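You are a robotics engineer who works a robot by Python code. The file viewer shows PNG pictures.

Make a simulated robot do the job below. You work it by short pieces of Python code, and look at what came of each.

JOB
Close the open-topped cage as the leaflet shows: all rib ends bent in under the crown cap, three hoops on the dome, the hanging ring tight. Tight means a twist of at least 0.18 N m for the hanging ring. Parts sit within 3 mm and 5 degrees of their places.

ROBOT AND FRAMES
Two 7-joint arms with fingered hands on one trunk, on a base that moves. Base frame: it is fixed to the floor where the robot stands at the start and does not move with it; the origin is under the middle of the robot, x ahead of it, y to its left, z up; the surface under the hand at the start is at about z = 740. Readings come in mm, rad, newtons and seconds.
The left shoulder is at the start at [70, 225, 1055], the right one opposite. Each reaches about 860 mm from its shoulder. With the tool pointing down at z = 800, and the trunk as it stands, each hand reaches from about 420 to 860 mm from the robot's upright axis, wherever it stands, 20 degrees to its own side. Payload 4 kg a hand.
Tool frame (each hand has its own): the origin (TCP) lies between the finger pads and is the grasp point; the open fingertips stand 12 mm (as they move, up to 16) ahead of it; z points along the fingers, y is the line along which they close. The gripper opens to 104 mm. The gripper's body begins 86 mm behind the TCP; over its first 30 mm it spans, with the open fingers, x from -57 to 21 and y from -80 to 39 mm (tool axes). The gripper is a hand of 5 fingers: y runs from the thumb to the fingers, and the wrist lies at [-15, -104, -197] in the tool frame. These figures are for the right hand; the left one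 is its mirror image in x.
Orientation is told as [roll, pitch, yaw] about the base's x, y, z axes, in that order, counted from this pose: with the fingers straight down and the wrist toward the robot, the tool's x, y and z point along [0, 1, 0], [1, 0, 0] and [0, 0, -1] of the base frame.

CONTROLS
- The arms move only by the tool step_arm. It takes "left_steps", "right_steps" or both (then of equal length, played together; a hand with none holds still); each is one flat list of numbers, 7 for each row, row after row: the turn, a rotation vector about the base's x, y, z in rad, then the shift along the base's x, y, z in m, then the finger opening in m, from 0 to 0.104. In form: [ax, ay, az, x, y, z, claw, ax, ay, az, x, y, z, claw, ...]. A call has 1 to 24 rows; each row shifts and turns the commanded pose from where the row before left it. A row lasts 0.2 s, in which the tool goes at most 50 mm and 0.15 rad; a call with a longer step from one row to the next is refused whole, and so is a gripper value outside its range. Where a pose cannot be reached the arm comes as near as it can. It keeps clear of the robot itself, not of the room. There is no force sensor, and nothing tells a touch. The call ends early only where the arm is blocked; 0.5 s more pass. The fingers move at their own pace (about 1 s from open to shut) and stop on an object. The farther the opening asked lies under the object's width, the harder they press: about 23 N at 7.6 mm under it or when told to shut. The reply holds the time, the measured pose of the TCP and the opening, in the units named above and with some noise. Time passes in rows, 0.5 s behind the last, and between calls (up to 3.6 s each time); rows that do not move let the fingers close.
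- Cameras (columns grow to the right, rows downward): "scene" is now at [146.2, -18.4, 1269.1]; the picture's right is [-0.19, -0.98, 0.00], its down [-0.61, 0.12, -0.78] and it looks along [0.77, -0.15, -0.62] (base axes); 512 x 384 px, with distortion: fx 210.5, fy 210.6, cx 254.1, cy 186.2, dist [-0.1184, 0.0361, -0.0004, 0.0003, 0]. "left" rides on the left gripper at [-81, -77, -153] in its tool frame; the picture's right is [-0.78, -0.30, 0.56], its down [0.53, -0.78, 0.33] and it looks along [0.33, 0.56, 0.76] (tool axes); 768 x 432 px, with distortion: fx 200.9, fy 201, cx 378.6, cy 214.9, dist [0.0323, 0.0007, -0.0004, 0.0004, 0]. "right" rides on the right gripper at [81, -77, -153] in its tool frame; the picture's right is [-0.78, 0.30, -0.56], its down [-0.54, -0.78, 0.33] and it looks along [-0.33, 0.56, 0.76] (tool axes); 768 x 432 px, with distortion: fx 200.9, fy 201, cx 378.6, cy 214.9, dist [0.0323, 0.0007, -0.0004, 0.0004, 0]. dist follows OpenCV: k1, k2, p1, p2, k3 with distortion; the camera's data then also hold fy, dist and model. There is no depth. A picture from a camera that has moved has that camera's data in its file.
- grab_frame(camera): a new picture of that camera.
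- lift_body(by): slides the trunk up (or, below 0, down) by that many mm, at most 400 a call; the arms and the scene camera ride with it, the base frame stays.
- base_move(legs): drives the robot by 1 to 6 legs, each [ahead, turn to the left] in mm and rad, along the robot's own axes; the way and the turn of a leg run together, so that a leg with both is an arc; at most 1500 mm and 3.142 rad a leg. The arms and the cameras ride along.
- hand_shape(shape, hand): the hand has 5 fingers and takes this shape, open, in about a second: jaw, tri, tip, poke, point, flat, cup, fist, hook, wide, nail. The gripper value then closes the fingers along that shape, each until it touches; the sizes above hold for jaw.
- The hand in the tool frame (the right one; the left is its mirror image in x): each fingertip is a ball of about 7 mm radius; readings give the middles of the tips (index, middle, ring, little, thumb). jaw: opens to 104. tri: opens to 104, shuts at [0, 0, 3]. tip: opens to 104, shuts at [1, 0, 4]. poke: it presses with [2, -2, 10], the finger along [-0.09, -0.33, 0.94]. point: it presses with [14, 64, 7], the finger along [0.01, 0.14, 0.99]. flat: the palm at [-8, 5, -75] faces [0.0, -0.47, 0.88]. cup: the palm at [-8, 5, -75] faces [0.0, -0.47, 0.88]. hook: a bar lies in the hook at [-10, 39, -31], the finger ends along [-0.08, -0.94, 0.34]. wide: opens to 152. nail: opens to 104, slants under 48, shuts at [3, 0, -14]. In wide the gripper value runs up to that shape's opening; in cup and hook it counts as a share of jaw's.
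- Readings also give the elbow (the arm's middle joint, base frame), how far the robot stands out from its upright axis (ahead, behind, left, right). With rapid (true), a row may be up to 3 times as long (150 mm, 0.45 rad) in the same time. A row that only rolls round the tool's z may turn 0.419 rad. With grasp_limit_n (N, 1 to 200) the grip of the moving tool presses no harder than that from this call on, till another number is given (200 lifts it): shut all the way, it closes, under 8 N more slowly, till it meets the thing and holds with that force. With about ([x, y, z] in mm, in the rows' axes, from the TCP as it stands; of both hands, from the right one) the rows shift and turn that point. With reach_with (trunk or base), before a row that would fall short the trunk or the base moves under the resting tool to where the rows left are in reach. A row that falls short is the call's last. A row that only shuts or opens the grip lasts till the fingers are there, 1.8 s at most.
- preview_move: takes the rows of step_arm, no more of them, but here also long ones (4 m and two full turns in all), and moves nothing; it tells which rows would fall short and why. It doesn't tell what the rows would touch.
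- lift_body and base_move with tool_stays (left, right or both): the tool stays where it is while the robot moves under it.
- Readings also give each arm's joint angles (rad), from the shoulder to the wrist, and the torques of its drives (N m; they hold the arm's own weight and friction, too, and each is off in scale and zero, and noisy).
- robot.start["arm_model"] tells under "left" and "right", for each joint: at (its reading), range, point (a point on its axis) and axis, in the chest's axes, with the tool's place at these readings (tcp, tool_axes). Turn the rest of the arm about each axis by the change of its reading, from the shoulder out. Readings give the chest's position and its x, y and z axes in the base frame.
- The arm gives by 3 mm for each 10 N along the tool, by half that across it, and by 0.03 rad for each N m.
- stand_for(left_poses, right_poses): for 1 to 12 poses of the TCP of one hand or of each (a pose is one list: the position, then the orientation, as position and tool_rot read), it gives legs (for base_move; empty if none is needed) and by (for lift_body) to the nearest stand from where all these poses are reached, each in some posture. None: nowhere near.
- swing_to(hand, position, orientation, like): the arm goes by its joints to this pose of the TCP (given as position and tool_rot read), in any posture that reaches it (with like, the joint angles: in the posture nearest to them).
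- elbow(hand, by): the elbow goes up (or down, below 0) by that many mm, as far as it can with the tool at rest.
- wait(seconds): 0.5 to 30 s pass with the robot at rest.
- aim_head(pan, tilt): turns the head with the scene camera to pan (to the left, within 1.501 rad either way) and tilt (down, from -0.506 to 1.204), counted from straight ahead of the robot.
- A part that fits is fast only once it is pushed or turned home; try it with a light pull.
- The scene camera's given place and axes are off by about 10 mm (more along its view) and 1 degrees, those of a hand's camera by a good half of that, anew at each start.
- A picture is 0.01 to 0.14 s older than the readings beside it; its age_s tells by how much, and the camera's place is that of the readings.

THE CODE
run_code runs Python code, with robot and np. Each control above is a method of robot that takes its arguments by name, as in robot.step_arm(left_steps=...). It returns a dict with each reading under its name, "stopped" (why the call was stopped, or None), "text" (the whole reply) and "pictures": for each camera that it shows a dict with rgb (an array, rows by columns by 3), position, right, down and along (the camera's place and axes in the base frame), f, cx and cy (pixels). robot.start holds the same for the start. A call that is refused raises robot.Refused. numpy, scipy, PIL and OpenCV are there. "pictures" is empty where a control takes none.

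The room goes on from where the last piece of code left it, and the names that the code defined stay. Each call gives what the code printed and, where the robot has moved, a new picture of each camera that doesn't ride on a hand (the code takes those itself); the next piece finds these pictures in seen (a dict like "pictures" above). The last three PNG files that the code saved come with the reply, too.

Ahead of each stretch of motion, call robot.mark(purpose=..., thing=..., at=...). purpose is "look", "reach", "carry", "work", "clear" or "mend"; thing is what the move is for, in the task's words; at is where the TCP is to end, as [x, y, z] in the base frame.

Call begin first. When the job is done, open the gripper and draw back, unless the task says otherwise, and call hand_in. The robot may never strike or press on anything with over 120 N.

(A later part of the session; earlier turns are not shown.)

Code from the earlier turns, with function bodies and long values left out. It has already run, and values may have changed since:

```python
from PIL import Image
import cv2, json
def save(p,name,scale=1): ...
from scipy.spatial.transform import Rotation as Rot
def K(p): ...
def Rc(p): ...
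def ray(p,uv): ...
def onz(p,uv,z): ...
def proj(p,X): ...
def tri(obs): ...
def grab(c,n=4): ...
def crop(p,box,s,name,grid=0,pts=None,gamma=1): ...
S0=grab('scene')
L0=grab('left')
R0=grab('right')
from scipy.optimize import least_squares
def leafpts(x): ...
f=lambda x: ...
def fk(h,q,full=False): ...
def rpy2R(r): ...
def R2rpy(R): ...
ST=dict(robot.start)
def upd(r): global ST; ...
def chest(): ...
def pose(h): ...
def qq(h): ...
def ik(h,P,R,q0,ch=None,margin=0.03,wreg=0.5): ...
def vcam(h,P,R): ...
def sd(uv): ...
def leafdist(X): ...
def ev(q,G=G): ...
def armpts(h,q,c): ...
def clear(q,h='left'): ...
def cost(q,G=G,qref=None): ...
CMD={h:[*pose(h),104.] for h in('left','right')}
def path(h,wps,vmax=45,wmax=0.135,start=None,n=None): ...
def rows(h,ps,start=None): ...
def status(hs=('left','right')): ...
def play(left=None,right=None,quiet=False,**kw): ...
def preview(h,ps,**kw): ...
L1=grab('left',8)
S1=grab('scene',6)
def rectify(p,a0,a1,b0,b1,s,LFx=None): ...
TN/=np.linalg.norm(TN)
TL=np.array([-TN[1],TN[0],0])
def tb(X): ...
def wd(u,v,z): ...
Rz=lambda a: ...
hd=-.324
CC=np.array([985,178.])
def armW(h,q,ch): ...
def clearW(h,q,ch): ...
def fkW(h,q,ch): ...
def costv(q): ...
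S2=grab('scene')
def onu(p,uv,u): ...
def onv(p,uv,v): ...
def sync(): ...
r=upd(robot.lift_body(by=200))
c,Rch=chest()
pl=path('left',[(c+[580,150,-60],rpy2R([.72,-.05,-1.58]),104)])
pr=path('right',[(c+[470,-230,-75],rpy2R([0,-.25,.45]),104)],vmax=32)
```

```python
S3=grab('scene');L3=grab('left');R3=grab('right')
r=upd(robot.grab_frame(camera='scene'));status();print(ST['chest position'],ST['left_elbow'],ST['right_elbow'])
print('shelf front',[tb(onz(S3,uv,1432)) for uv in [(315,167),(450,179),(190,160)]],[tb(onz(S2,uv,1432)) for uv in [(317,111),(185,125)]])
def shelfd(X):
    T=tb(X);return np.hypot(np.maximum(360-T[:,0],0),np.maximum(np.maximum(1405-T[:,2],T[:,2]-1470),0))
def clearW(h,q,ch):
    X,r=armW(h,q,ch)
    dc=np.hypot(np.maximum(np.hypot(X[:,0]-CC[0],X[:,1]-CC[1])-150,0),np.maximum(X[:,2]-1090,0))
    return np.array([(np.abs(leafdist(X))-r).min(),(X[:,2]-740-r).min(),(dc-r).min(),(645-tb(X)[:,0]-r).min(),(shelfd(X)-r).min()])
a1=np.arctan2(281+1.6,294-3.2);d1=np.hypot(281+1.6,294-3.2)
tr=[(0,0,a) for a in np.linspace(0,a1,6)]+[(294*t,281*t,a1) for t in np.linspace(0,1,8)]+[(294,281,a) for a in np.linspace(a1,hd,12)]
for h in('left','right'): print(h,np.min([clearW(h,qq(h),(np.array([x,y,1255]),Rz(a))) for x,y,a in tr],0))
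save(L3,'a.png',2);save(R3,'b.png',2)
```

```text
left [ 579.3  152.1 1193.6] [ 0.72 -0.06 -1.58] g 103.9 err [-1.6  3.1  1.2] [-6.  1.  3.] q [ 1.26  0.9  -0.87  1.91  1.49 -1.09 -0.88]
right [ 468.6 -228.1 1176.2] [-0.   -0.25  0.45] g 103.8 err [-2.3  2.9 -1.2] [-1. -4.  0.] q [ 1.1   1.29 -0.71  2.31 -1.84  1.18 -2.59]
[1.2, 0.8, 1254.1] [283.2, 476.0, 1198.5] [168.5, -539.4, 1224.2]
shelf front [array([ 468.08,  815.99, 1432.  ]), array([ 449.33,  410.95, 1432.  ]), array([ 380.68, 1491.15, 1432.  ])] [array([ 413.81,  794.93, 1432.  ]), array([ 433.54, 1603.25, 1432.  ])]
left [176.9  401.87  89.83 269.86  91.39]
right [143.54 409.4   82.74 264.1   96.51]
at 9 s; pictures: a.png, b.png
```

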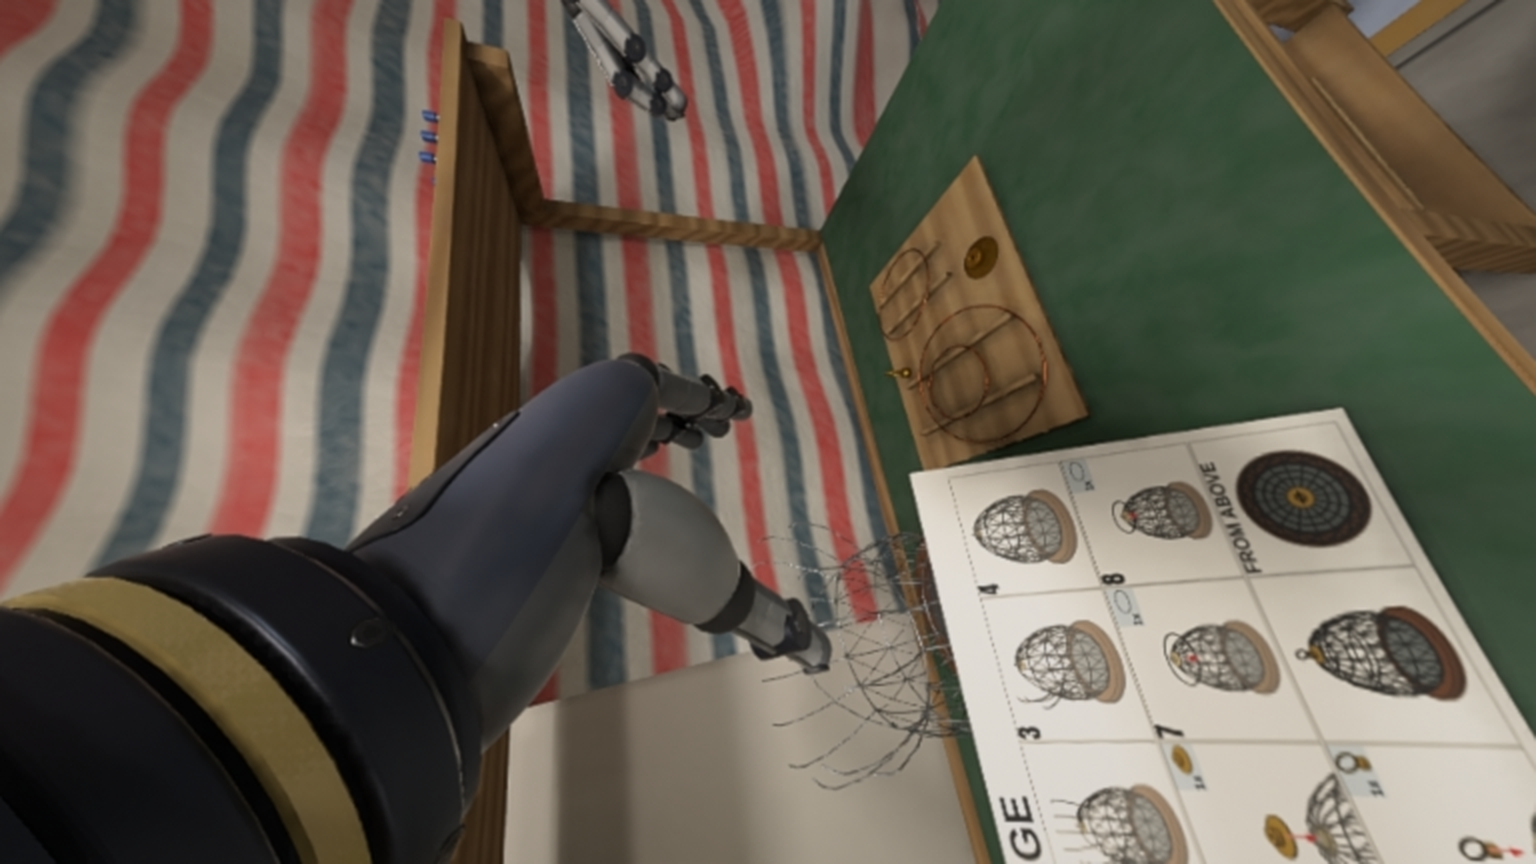

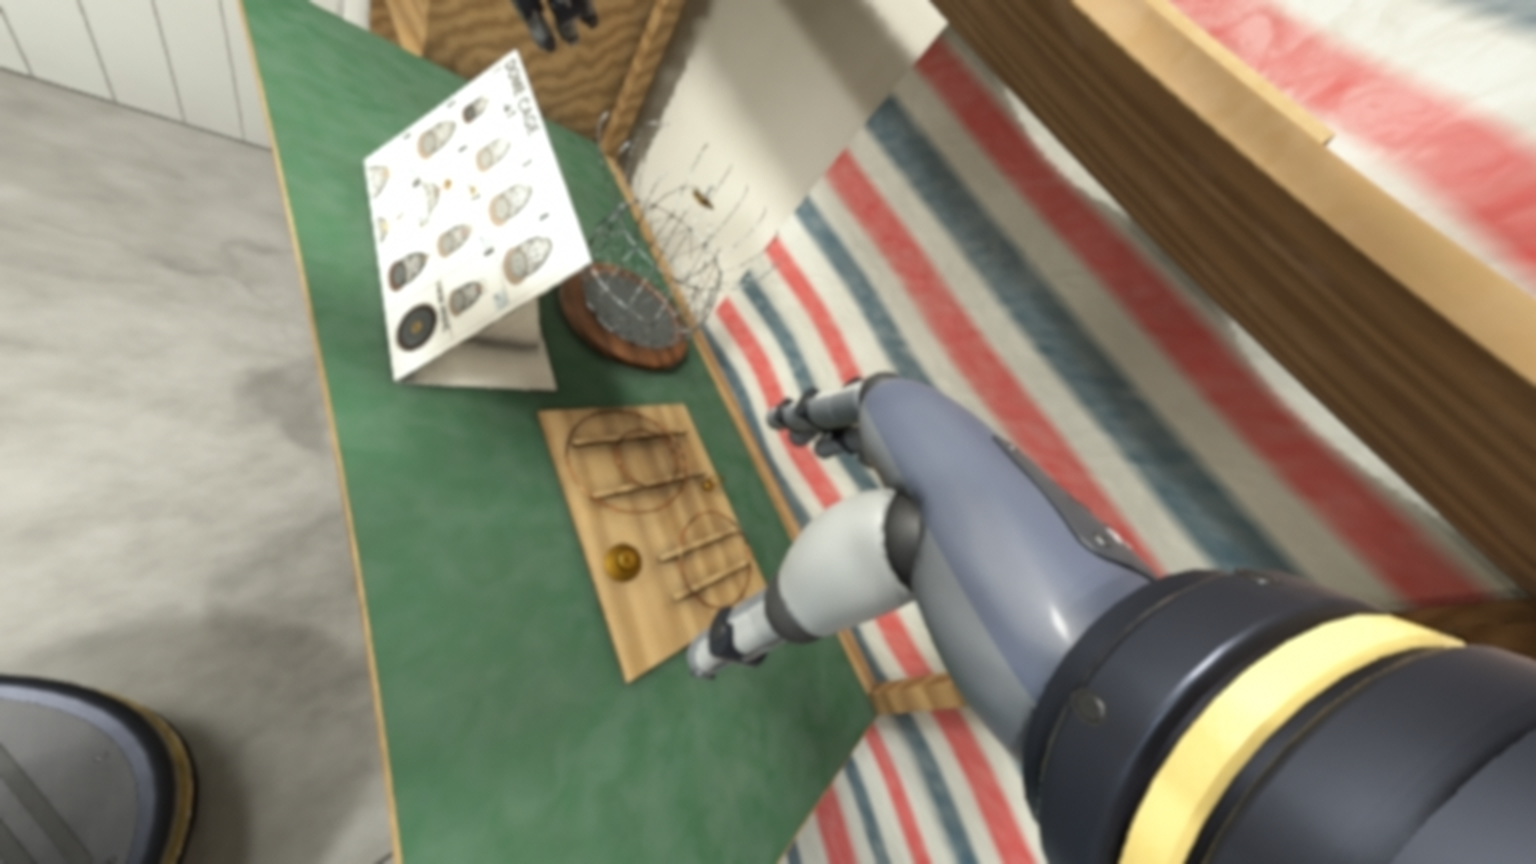

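```python
robot.mark(purpose='reach',thing='rib ends of the cage',at=list(wd(345,930,1193)))
r=upd(robot.base_move(legs=[[0,float(a1-0.002)],[float(d1),0],[0,float(hd-a1)]]));print(r['stopped'],ST['robot x, y, heading'])
r=upd(robot.aim_head(pan=-0.05,tilt=0.62))
r=upd(robot.grab_frame(camera='scene'));sync();status();print(ST['chest position'],tb(ST['chest position']),ST['robot x, y, heading'])
S4=grab('scene');L4=grab('left');R4=grab('right')
save(S4,'a.png',3);save(L4,'b.png',2);save(R4,'c.png',2)
```

```text
None [290.4, 282.7, -0.344]
left [ 886.9  231.8 1192.7] [ 0.72 -0.06 -1.92] g 103.9 err [0. 0. 0.] [0. 0. 0.] q [ 1.26  0.9  -0.87  1.91  1.49 -1.09 -0.88]
right [ 655.5  -90.3 1176.2] [ 0.   -0.25  0.11] g 103.8 err [0. 0. 0.] [0. 0. 0.] q [ 1.1   1.29 -0.71  2.31 -1.84  1.18 -2.59]
[291.2, 281.6, 1254.6] [-238.02  779.37 1254.6 ] [290.4, 282.7, -0.344]
at 18 s; pictures: scene, a.png, b.png, c.png
```

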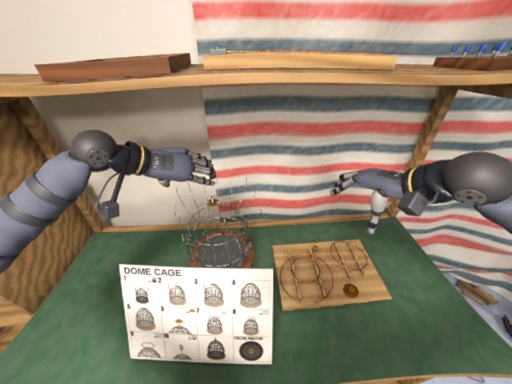

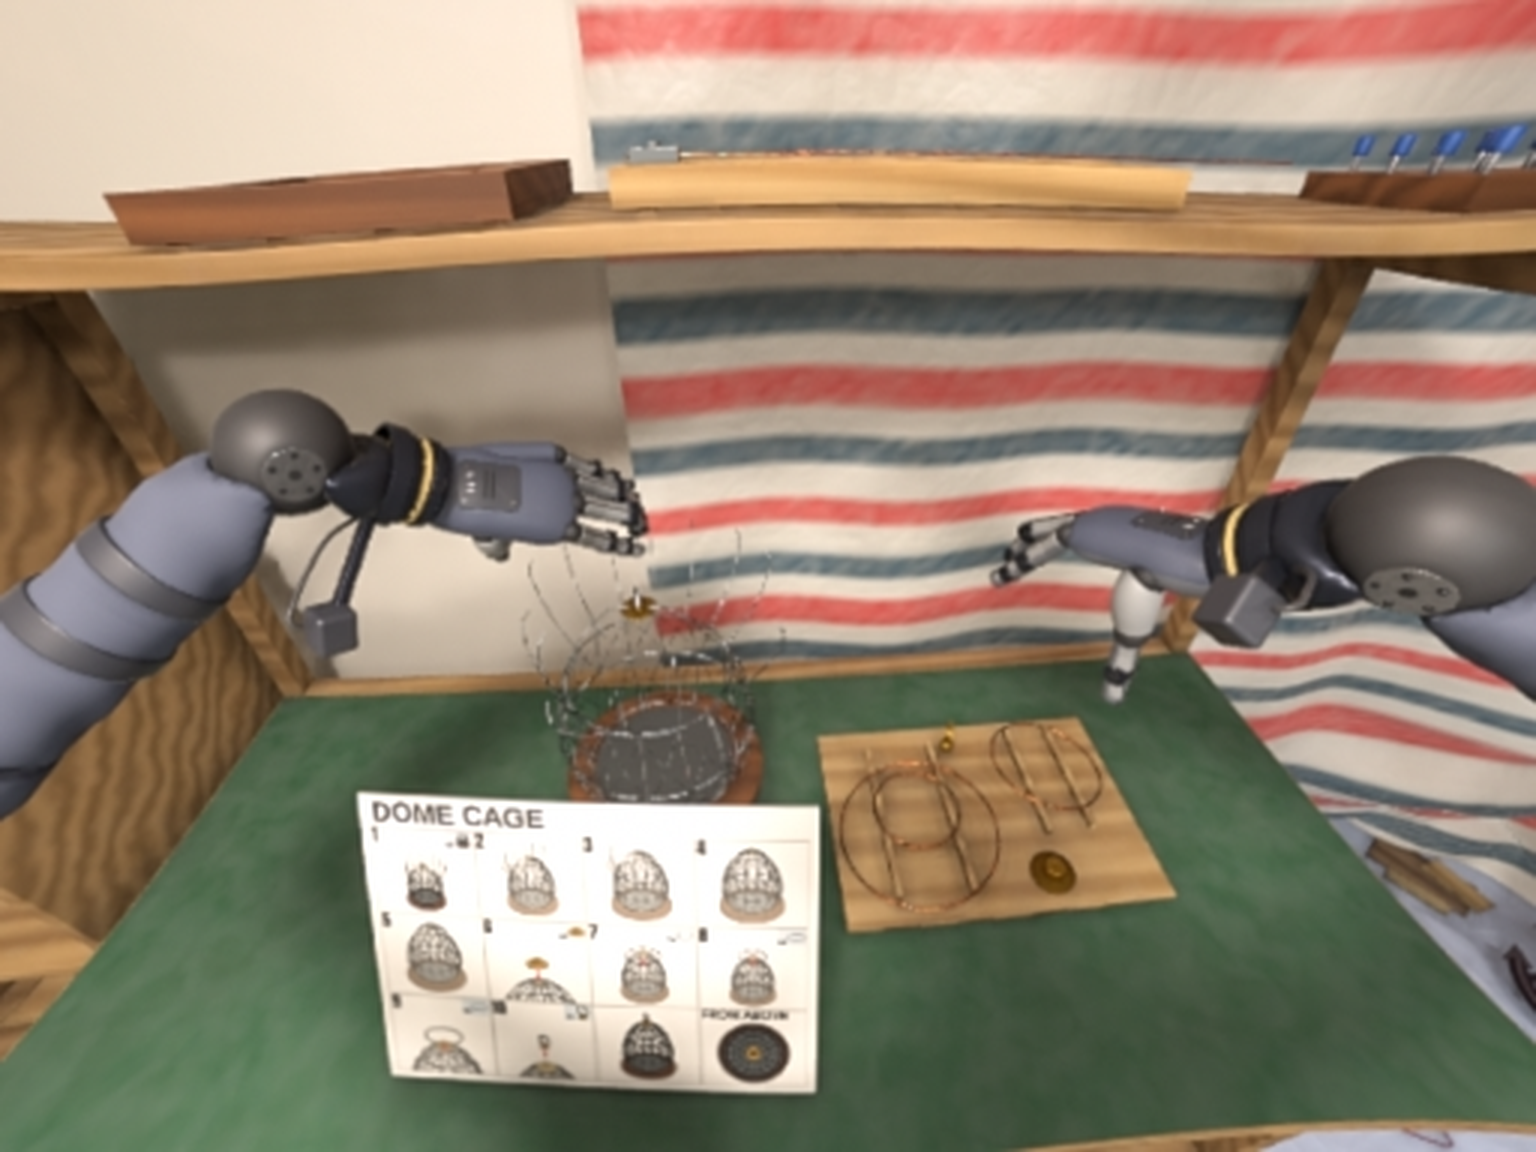

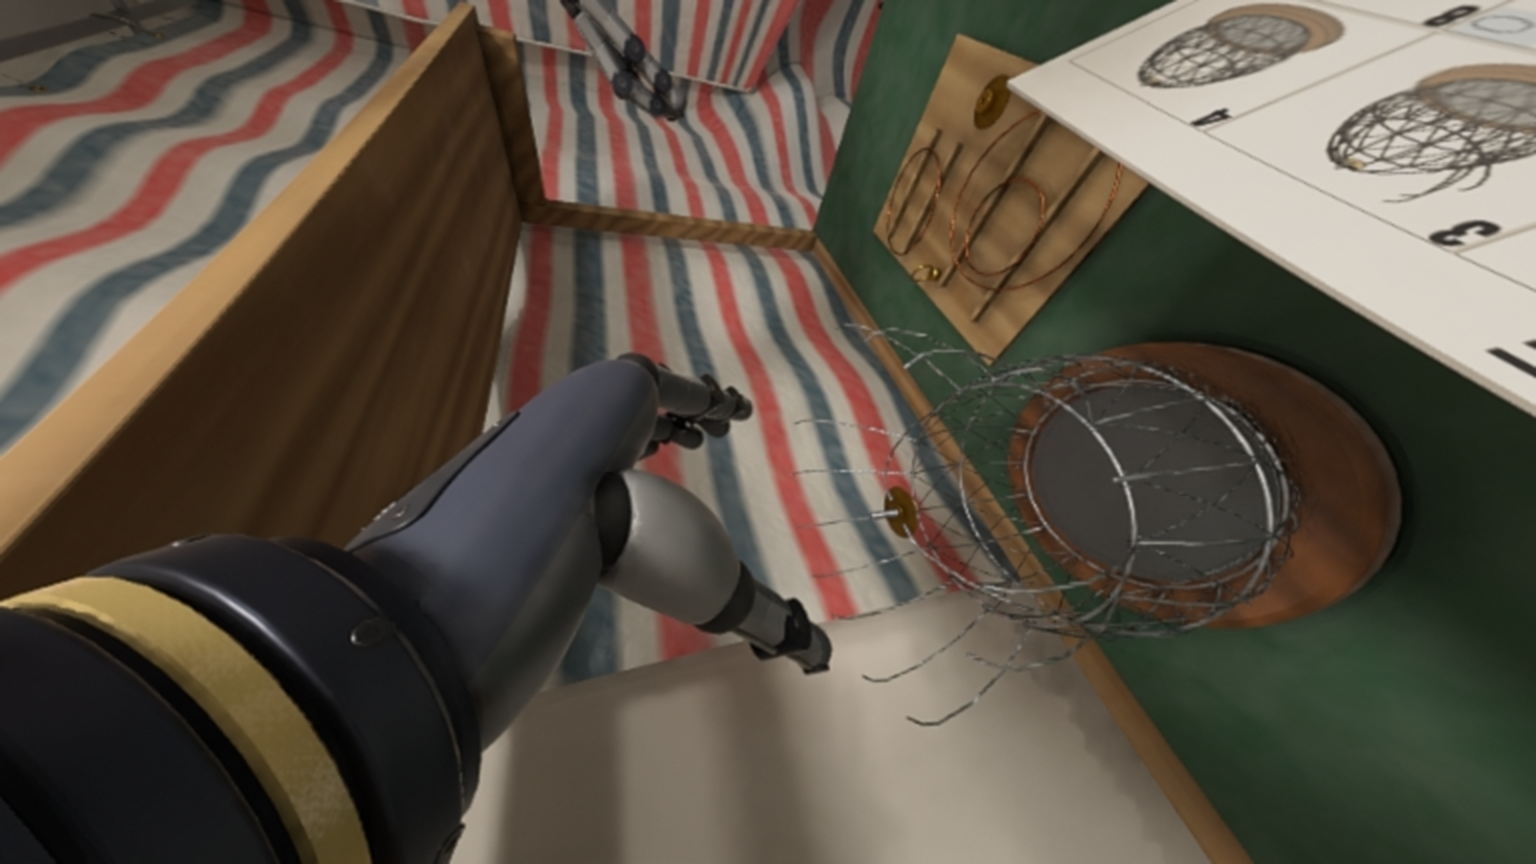

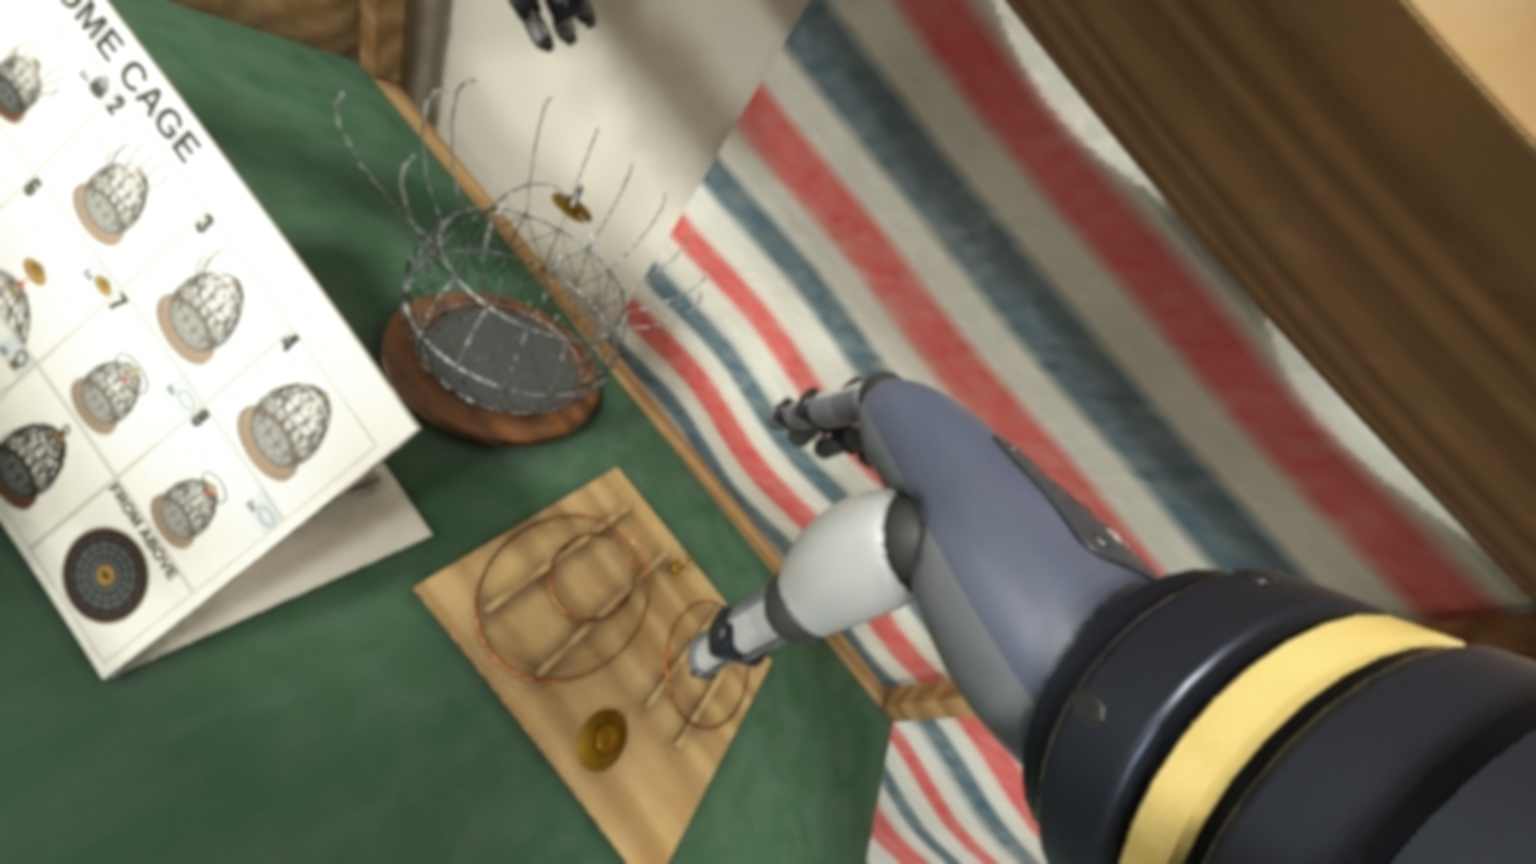

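```python
L4=grab('left',10);R4=grab('right',10);S4=grab('scene',10)
crop(L4,(385,150,665,375),5,'a.png',20,gamma=.75)
crop(R4,(155,25,375,230),6,'b.png',20,gamma=.8)
crop(S4,(165,165,275,275),10,'c.png',10)
```

```text
at 18 s; pictures: a.png, b.png, c.png
```

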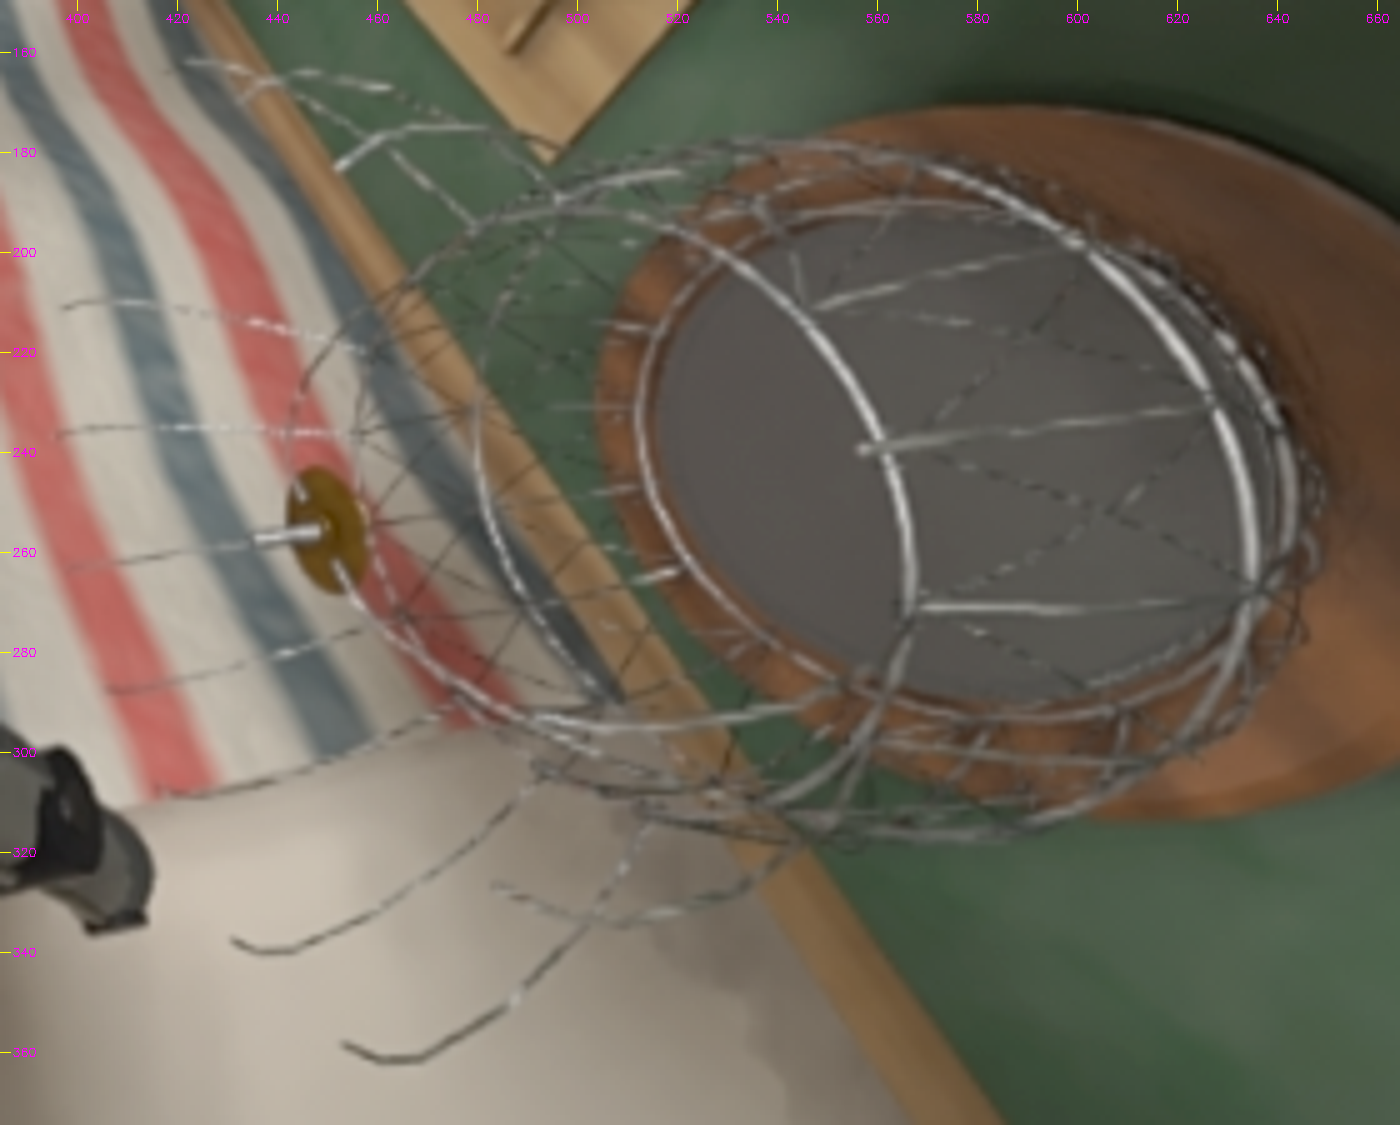

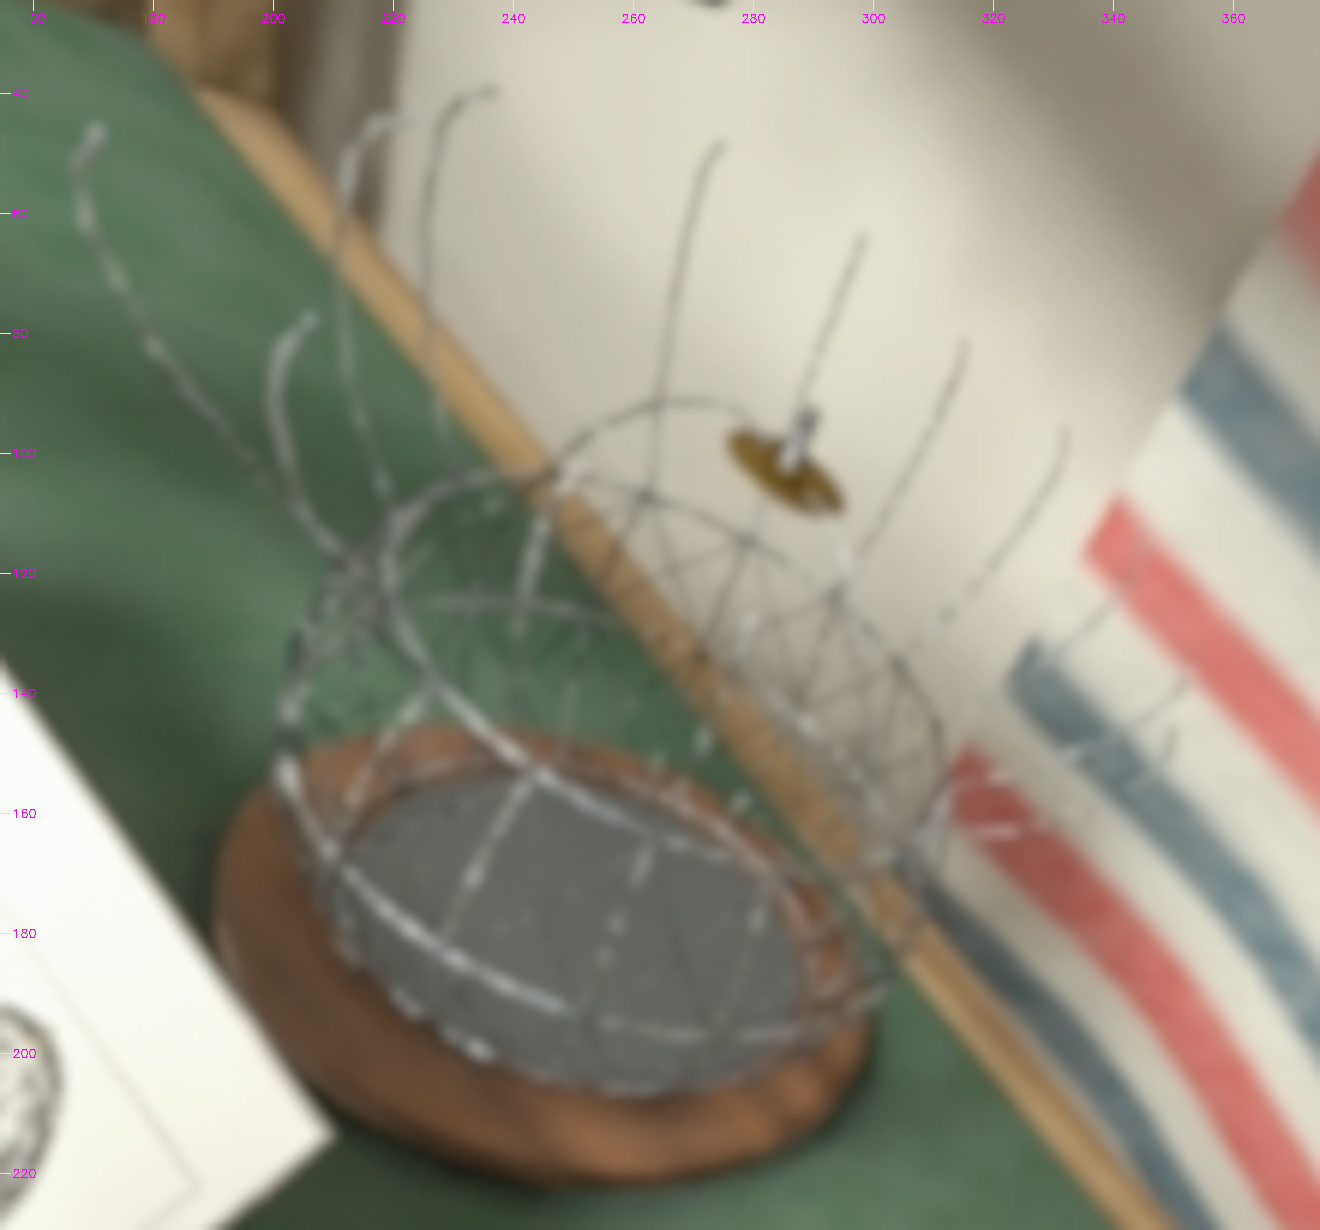

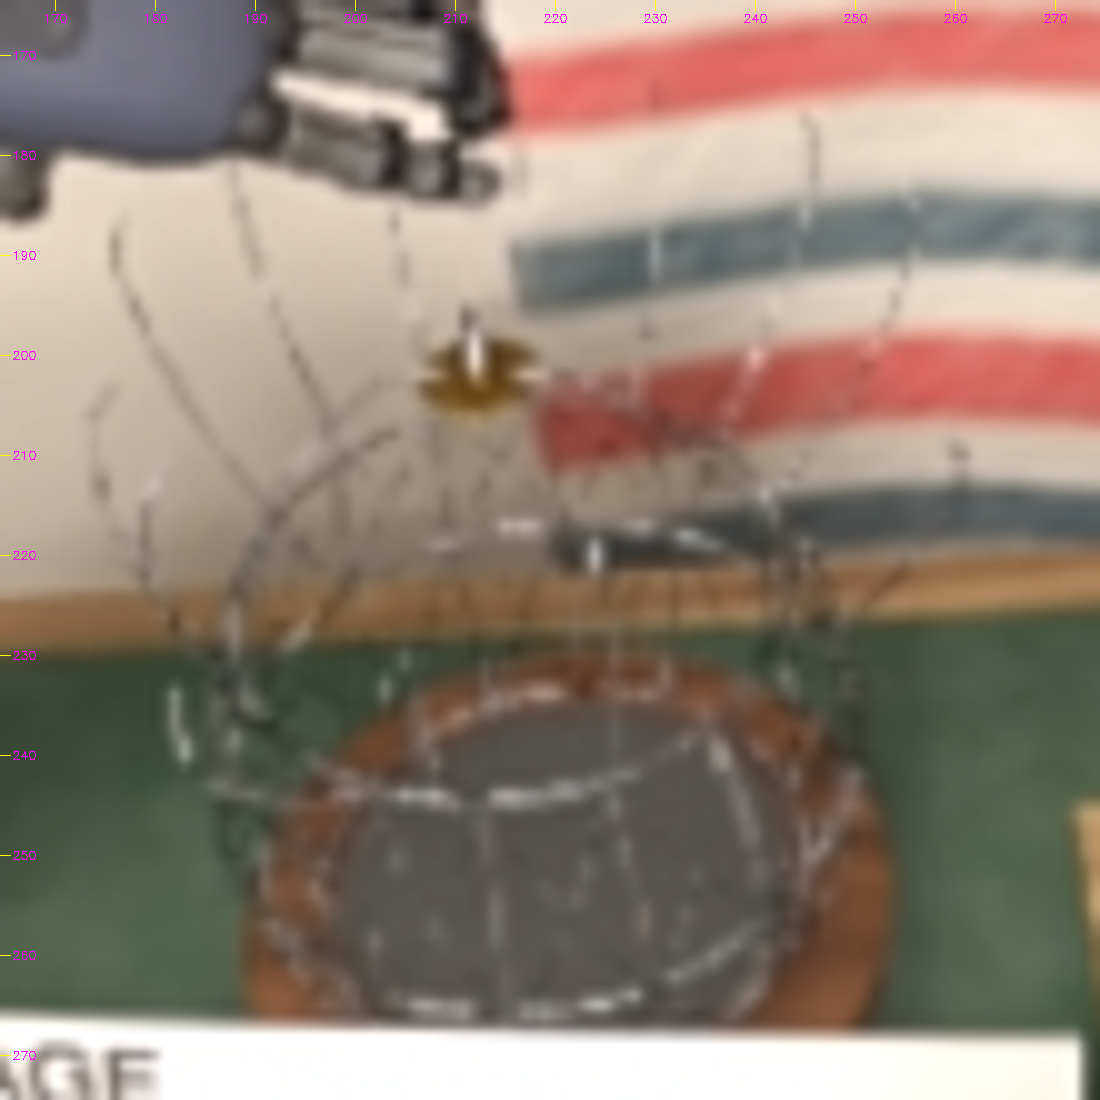

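```python
V=dict(S0=S0,S1=S1,S2=S2,S3=S3,S4=S4,L0=L0,L1=L1,L3=L3,L4=L4,R0=R0,R3=R3,R4=R4)
OB={'A':dict(S0=(215,213.5),L0=(454.5,172.5),R0=(166,133.5),S2=(317,334),L3=(544,207),R3=(269,205.5),S4=(282.5,310),R4=(207,294)),
'B':dict(S0=(329,223.5),R0=(305,279),L3=(488,77.5),R3=(314,341),S4=(392,298.5),L4=(479,17)),
'C':dict(S0=(323.5,175.5),R0=(373,212),S2=(479.5,340),L3=(434.5,143),S4=(359.5,239),L4=(437,116)),
'D':dict(S0=(232,169.7),L0=(437.5,93.5),R0=(286,105),S2=(345,288),R3=(342.5,202),S4=(272,245),L4=(494.5,182.5),R4=(308,233)),
'TR':dict(S0=(187.3,147.8),L0=(377,100),L1=(394.5,78),S2=(309,257),L3=(455,236),R3=(296,131),S4=(273,268.3),L4=(504,39.5),R4=(210,214)),
'TL':dict(S1=(79.5,141),L0=(243,177),R3=(257.5,24.5),S4=(119,263.8)),
'BL':dict(S0=(81.5,222),S2=(194,292),R3=(181.5,80),S4=(130,358.5)),
'BR':dict(S0=(184,245.5),L0=(440,238),S2=(276,360.5),L3=(671,203.5),R3=(197,190.5),S4=(272,364),R4=(52,340)),
'Y':dict(S0=(167,229),L0=(408,227.5),L1=(681.5,82.5),S2=(264.3,333.5),L3=(649.5,248.3),R3=(208,163.3),S4=(251,351),R4=(52.5,287)),
'Y6':dict(S0=(115,191.7),L1=(581.5,301.5),S2=(230.5,276.3),L3=(639.5,417.5),R3=(223.7,92),S4=(179,321),R4=(17,135)),
'hub':dict(S0=(167.7,108),L0=(303,55),S2=(296,213),R3=(351.5,99.5),S4=(212.3,202.2),L4=(450,255.5),R4=(285.5,103.2)),
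'stud':dict(S0=(166.6,101.3),L0=(291.8,43),S2=(296.3,207),S4=(211.3,195.5),L4=(436,257.2),R4=(289.7,92.8)),
'back':dict(S0=(206.5,204.5),L0=(434.5,166),R0=(174,112.5),S2=(309.7,321.7),R3=(278,195),R4=(216.5,268)),
}
def sheet(items,name,rad=9,s=7,cols=12):
    tiles=[]
    for lab,p,uv,*ex in items:
        M=np.array([[s,0,(rad-uv[0])*s],[0,s,(rad-uv[1])*s]],float)
        t=cv2.warpAffine(p['rgb'],M,(2*rad*s,2*rad*s),flags=cv2.INTER_CUBIC)
        cv2.drawMarker(t,(rad*s,rad*s),(255,0,0),cv2.MARKER_CROSS,9,1)
        for e in ex: cv2.circle(t,(int(round((e[0]-uv[0]+rad)*s)),int(round((e[1]-uv[1]+rad)*s))),2,(0,255,255),-1)
        cv2.putText(t,lab,(2,12),0,.42,(255,0,255),1);t[0]=0;t[:,0]=0;tiles.append(t)
    while len(tiles)%cols: tiles.append(tiles[0]*0)
    Image.fromarray(np.vstack([np.hstack(tiles[i:i+cols]) for i in range(0,len(tiles),cols)])).save(name)
sheet([(k+' '+v,V[v],uv) for k in OB for v,uv in OB[k].items()],'a.png')
```

```text
at 18 s; pictures: a.png
```

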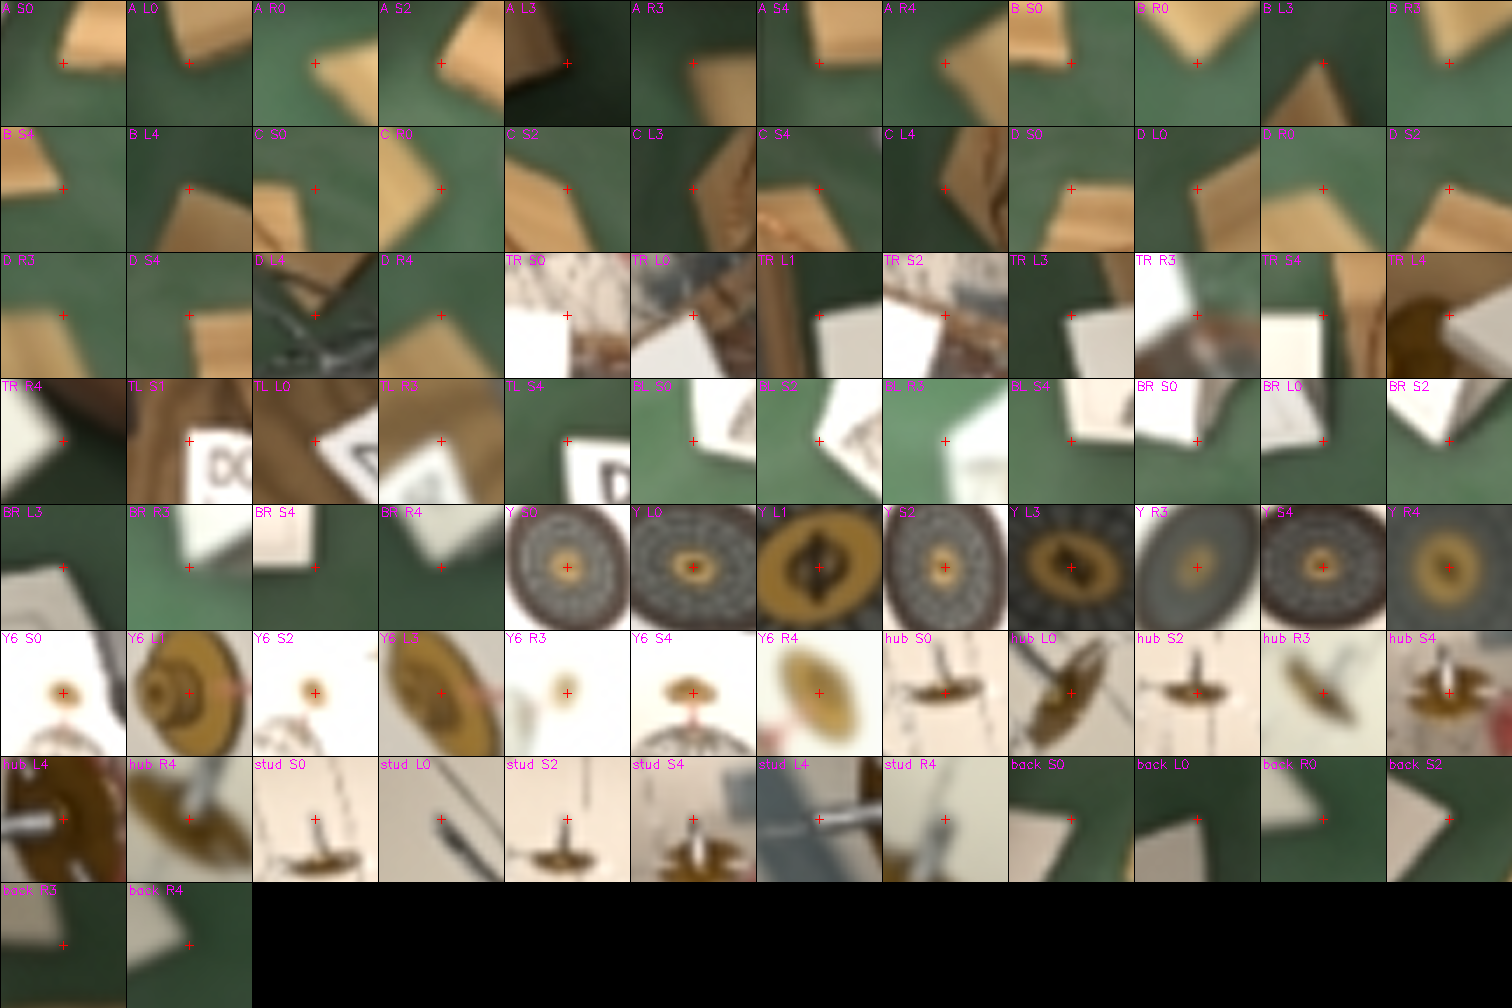

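```python
OB['C']['S0']=(321.2,175.3);OB['C']['S4']=(358.5,239)
CAL={k:np.zeros(6) for k in 'SLR'}
def cal(p,k,x=None):
    x=CAL[k] if x is None else x
    R=Rc(p);q=dict(p);q['position']=np.array(p['position'])+R.T@x[:3]
    R2=Rot.from_rotvec(x[3:]/1000).as_matrix()@R;q['right'],q['down'],q['along']=R2;return q
def shiftv(p,d):
    q=dict(p);R=Rot.from_rotvec(np.array(d[3:])/1000).as_matrix();q['position']=p['position']+d[:3]
    for k in('right','down','along'):q[k]=R@p[k]
    return q
KNOWN=[]
def BA(verbose=True):
    names=list(OB);X0=np.array([tri([(cal(V[v],v[0]),uv) for v,uv in OB[k].items()])[0] for k in names])
    vs=list(V)
    def un(x):
        c={k:x[6*i:6*i+6] for i,k in enumerate('SLR')};dv=x[18:18+6*len(vs)].reshape(-1,6)
        return c,dv,{v:shiftv(cal(V[v],v[0],c[v[0]]),dv[i]) for i,v in enumerate(vs)},x[18+6*len(vs):].reshape(-1,3)
    def f(x):
        c,dv,W,X=un(x);o=[]
        for v in vs:
            ii=[i for i,k in enumerate(names) if v in OB[k]]
            if ii:o.append(((proj(W[v],X[ii])-np.array([OB[names[i]][v] for i in ii]))/.4).ravel())
        for v,Xk,uv,sg in KNOWN:o.append((proj(W[v],Xk)[0]-uv)/sg)
        o.append(c['S']/[8,8,14,15,15,15]);o.append(c['L']/[5,5,8,9,9,9]);o.append(c['R']/[5,5,8,9,9,9]);o.append((dv/[.7,.7,.7,1.5,1.5,1.5]).ravel())
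        return np.concatenate(o)
    s=least_squares(f,np.r_[CAL['S'],CAL['L'],CAL['R'],np.zeros(6*len(vs)),X0.ravel()],loss='soft_l1')
    c,dv,W,X=un(s.x);cov=np.sqrt(np.diag(np.linalg.inv(s.jac.T@s.jac)))
    for i,k in enumerate('SLR'):CAL[k]=c[k].copy();print(k,c[k],cov[6*i:6*i+6])
    if verbose:
        for i,k in enumerate(names):print(k,X[i],tb(X[i]),{v:round(float(np.linalg.norm(proj(W[v],X[i])[0]-uv)),1) for v,uv in OB[k].items()})
        for i,v in enumerate(vs):print(v,dv[i])
    return dict(zip(names,X)),W
FX,W=BA()
def tips(h,st=None):
    st=st or ST;P=np.array(st[h+'_position']);R=rpy2R(st[h+'_tool_rot']);return P+np.array(st[h+'_fingertips'])@R.T
crop(L4,(310,170,430,345),6,'a.png',10,pts=proj(W['L4'],tips('left')),gamma=.7)
crop(R4,(335,180,455,350),6,'b.png',10,pts=proj(W['R4'],tips('right')),gamma=.7)
crop(S4,(150,140,400,245),6,'c.png',10,pts=proj(W['S4'],np.vstack([tips('right'),tips('left')])))
```

```text
S [ -8.83   3.35 -22.26  -6.06   7.17 -13.51] [1.96 2.29 2.13 2.8  2.63 2.37]
L [-0.92  0.62  1.1  -1.57  0.12  1.19] [1.67 1.28 1.81 2.59 1.96 2.48]
R [-1.78 -5.11 -5.49  0.19 -2.95 10.7 ] [1.63 1.9  2.18 2.73 2.88 2.69]
A [676.17  40.31 745.03] [203.7  673.04 745.03] {'S0': 0.8, 'L0': 0.6, 'R0': 0.1, 'S2': 0.5, 'L3': 0.2, 'R3': 0.3, 'S4': 0.4, 'R4': 0.3}
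B [ 545.7  -336.86  743.51] [199.96 273.95 743.51] {'S0': 0.1, 'R0': 0.5, 'L3': 0.4, 'R3': 0.1, 'S4': 0.4, 'L4': 0.5}
C [ 811.55 -428.58  743.12] [481.17 271.55 743.12] {'S0': 0.9, 'R0': 0.1, 'S2': 0.4, 'L3': 0.3, 'S4': 0.1, 'L4': 0.2}
D [940.97 -51.01 745.76] [483.79 670.67 745.76] {'S0': 0.4, 'L0': 0.2, 'R0': 0.4, 'S2': 0.4, 'R3': 0.7, 'S4': 0.5, 'L4': 0.4, 'R4': 0.7}
TR [ 689.91   83.15 1002.97] [ 203.11  718.02 1002.97] {'S0': 0.4, 'L0': 0.9, 'L1': 0.2, 'S2': 0.6, 'L3': 0.3, 'R3': 0.5, 'S4': 0.0, 'L4': 0.1, 'R4': 0.3}
TL [ 854.97  468.   1004.35] [ 237.2  1135.38 1004.35] {'S1': 0.7, 'L0': 0.2, 'R3': 0.1, 'S4': 0.4}
BL [717.15 527.18 746.35] [  87.71 1147.66  746.35] {'S0': 0.6, 'S2': 0.3, 'R3': 0.2, 'S4': 0.1}
BR [551.59 142.87 743.85] [ 52.98 730.66 743.85] {'S0': 0.5, 'L0': 0.3, 'S2': 1.2, 'L3': 0.3, 'R3': 0.4, 'S4': 0.2, 'R4': 0.1}
Y [595.6  188.49 783.11] [ 80.19 787.9  783.11] {'S0': 0.1, 'L0': 0.2, 'L1': 0.1, 'S2': 0.2, 'L3': 0.5, 'R3': 0.3, 'S4': 0.1, 'R4': 0.5}
Y6 [717.35 354.81 862.57] [142.72 984.31 862.57] {'S0': 0.3, 'L1': 0.3, 'S2': 0.1, 'L3': 0.2, 'R3': 0.2, 'S4': 0.4, 'R4': 0.1}
hub [ 970.72  169.2  1040.47] [ 441.97  888.91 1040.47] {'S0': 0.3, 'L0': 0.7, 'S2': 0.1, 'R3': 0.4, 'S4': 0.2, 'L4': 0.0, 'R4': 0.3}
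stud [ 970.33  168.97 1066.76] [ 441.67  888.57 1066.76] {'S0': 0.4, 'L0': 0.2, 'S2': 0.2, 'S4': 0.6, 'L4': 0.1, 'R4': 0.3}
back [728.37  66.83 740.28] [244.75 714.78 740.28] {'S0': 0.7, 'L0': 0.6, 'R0': 0.1, 'S2': 0.8, 'R3': 0.1, 'R4': 0.7}
S0 [ 0.04  0.   -0.26  0.23  0.44  0.04]
S1 [ 0.15 -0.07  0.29  0.52 -1.55 -0.6 ]
S2 [-0.35  0.1   0.1  -0.34 -0.09  0.38]
S3 [-0. -0.  0.  0.  0. -0.]
S4 [-0.08 -0.1  -0.24 -0.37  0.67 -0.01]
L0 [ 0.07 -0.17 -0.01  0.11  0.22  0.64]
L1 [-0.   -0.21 -0.77 -0.61  0.43  0.81]
L3 [ 0.05  0.11  0.61  0.24 -0.14 -0.48]
L4 [ 0.2   0.17  0.17  0.25 -0.53 -0.95]
R0 [ 0.07 -0.06 -0.08 -0.31  0.29  0.58]
R3 [ 0.27  0.37  0.01  0.45 -0.67  0.45]
R4 [-0.55 -0.1   0.08  0.06  0.53 -0.95]
at 18 s; pictures: a.png, b.png, c.png
```

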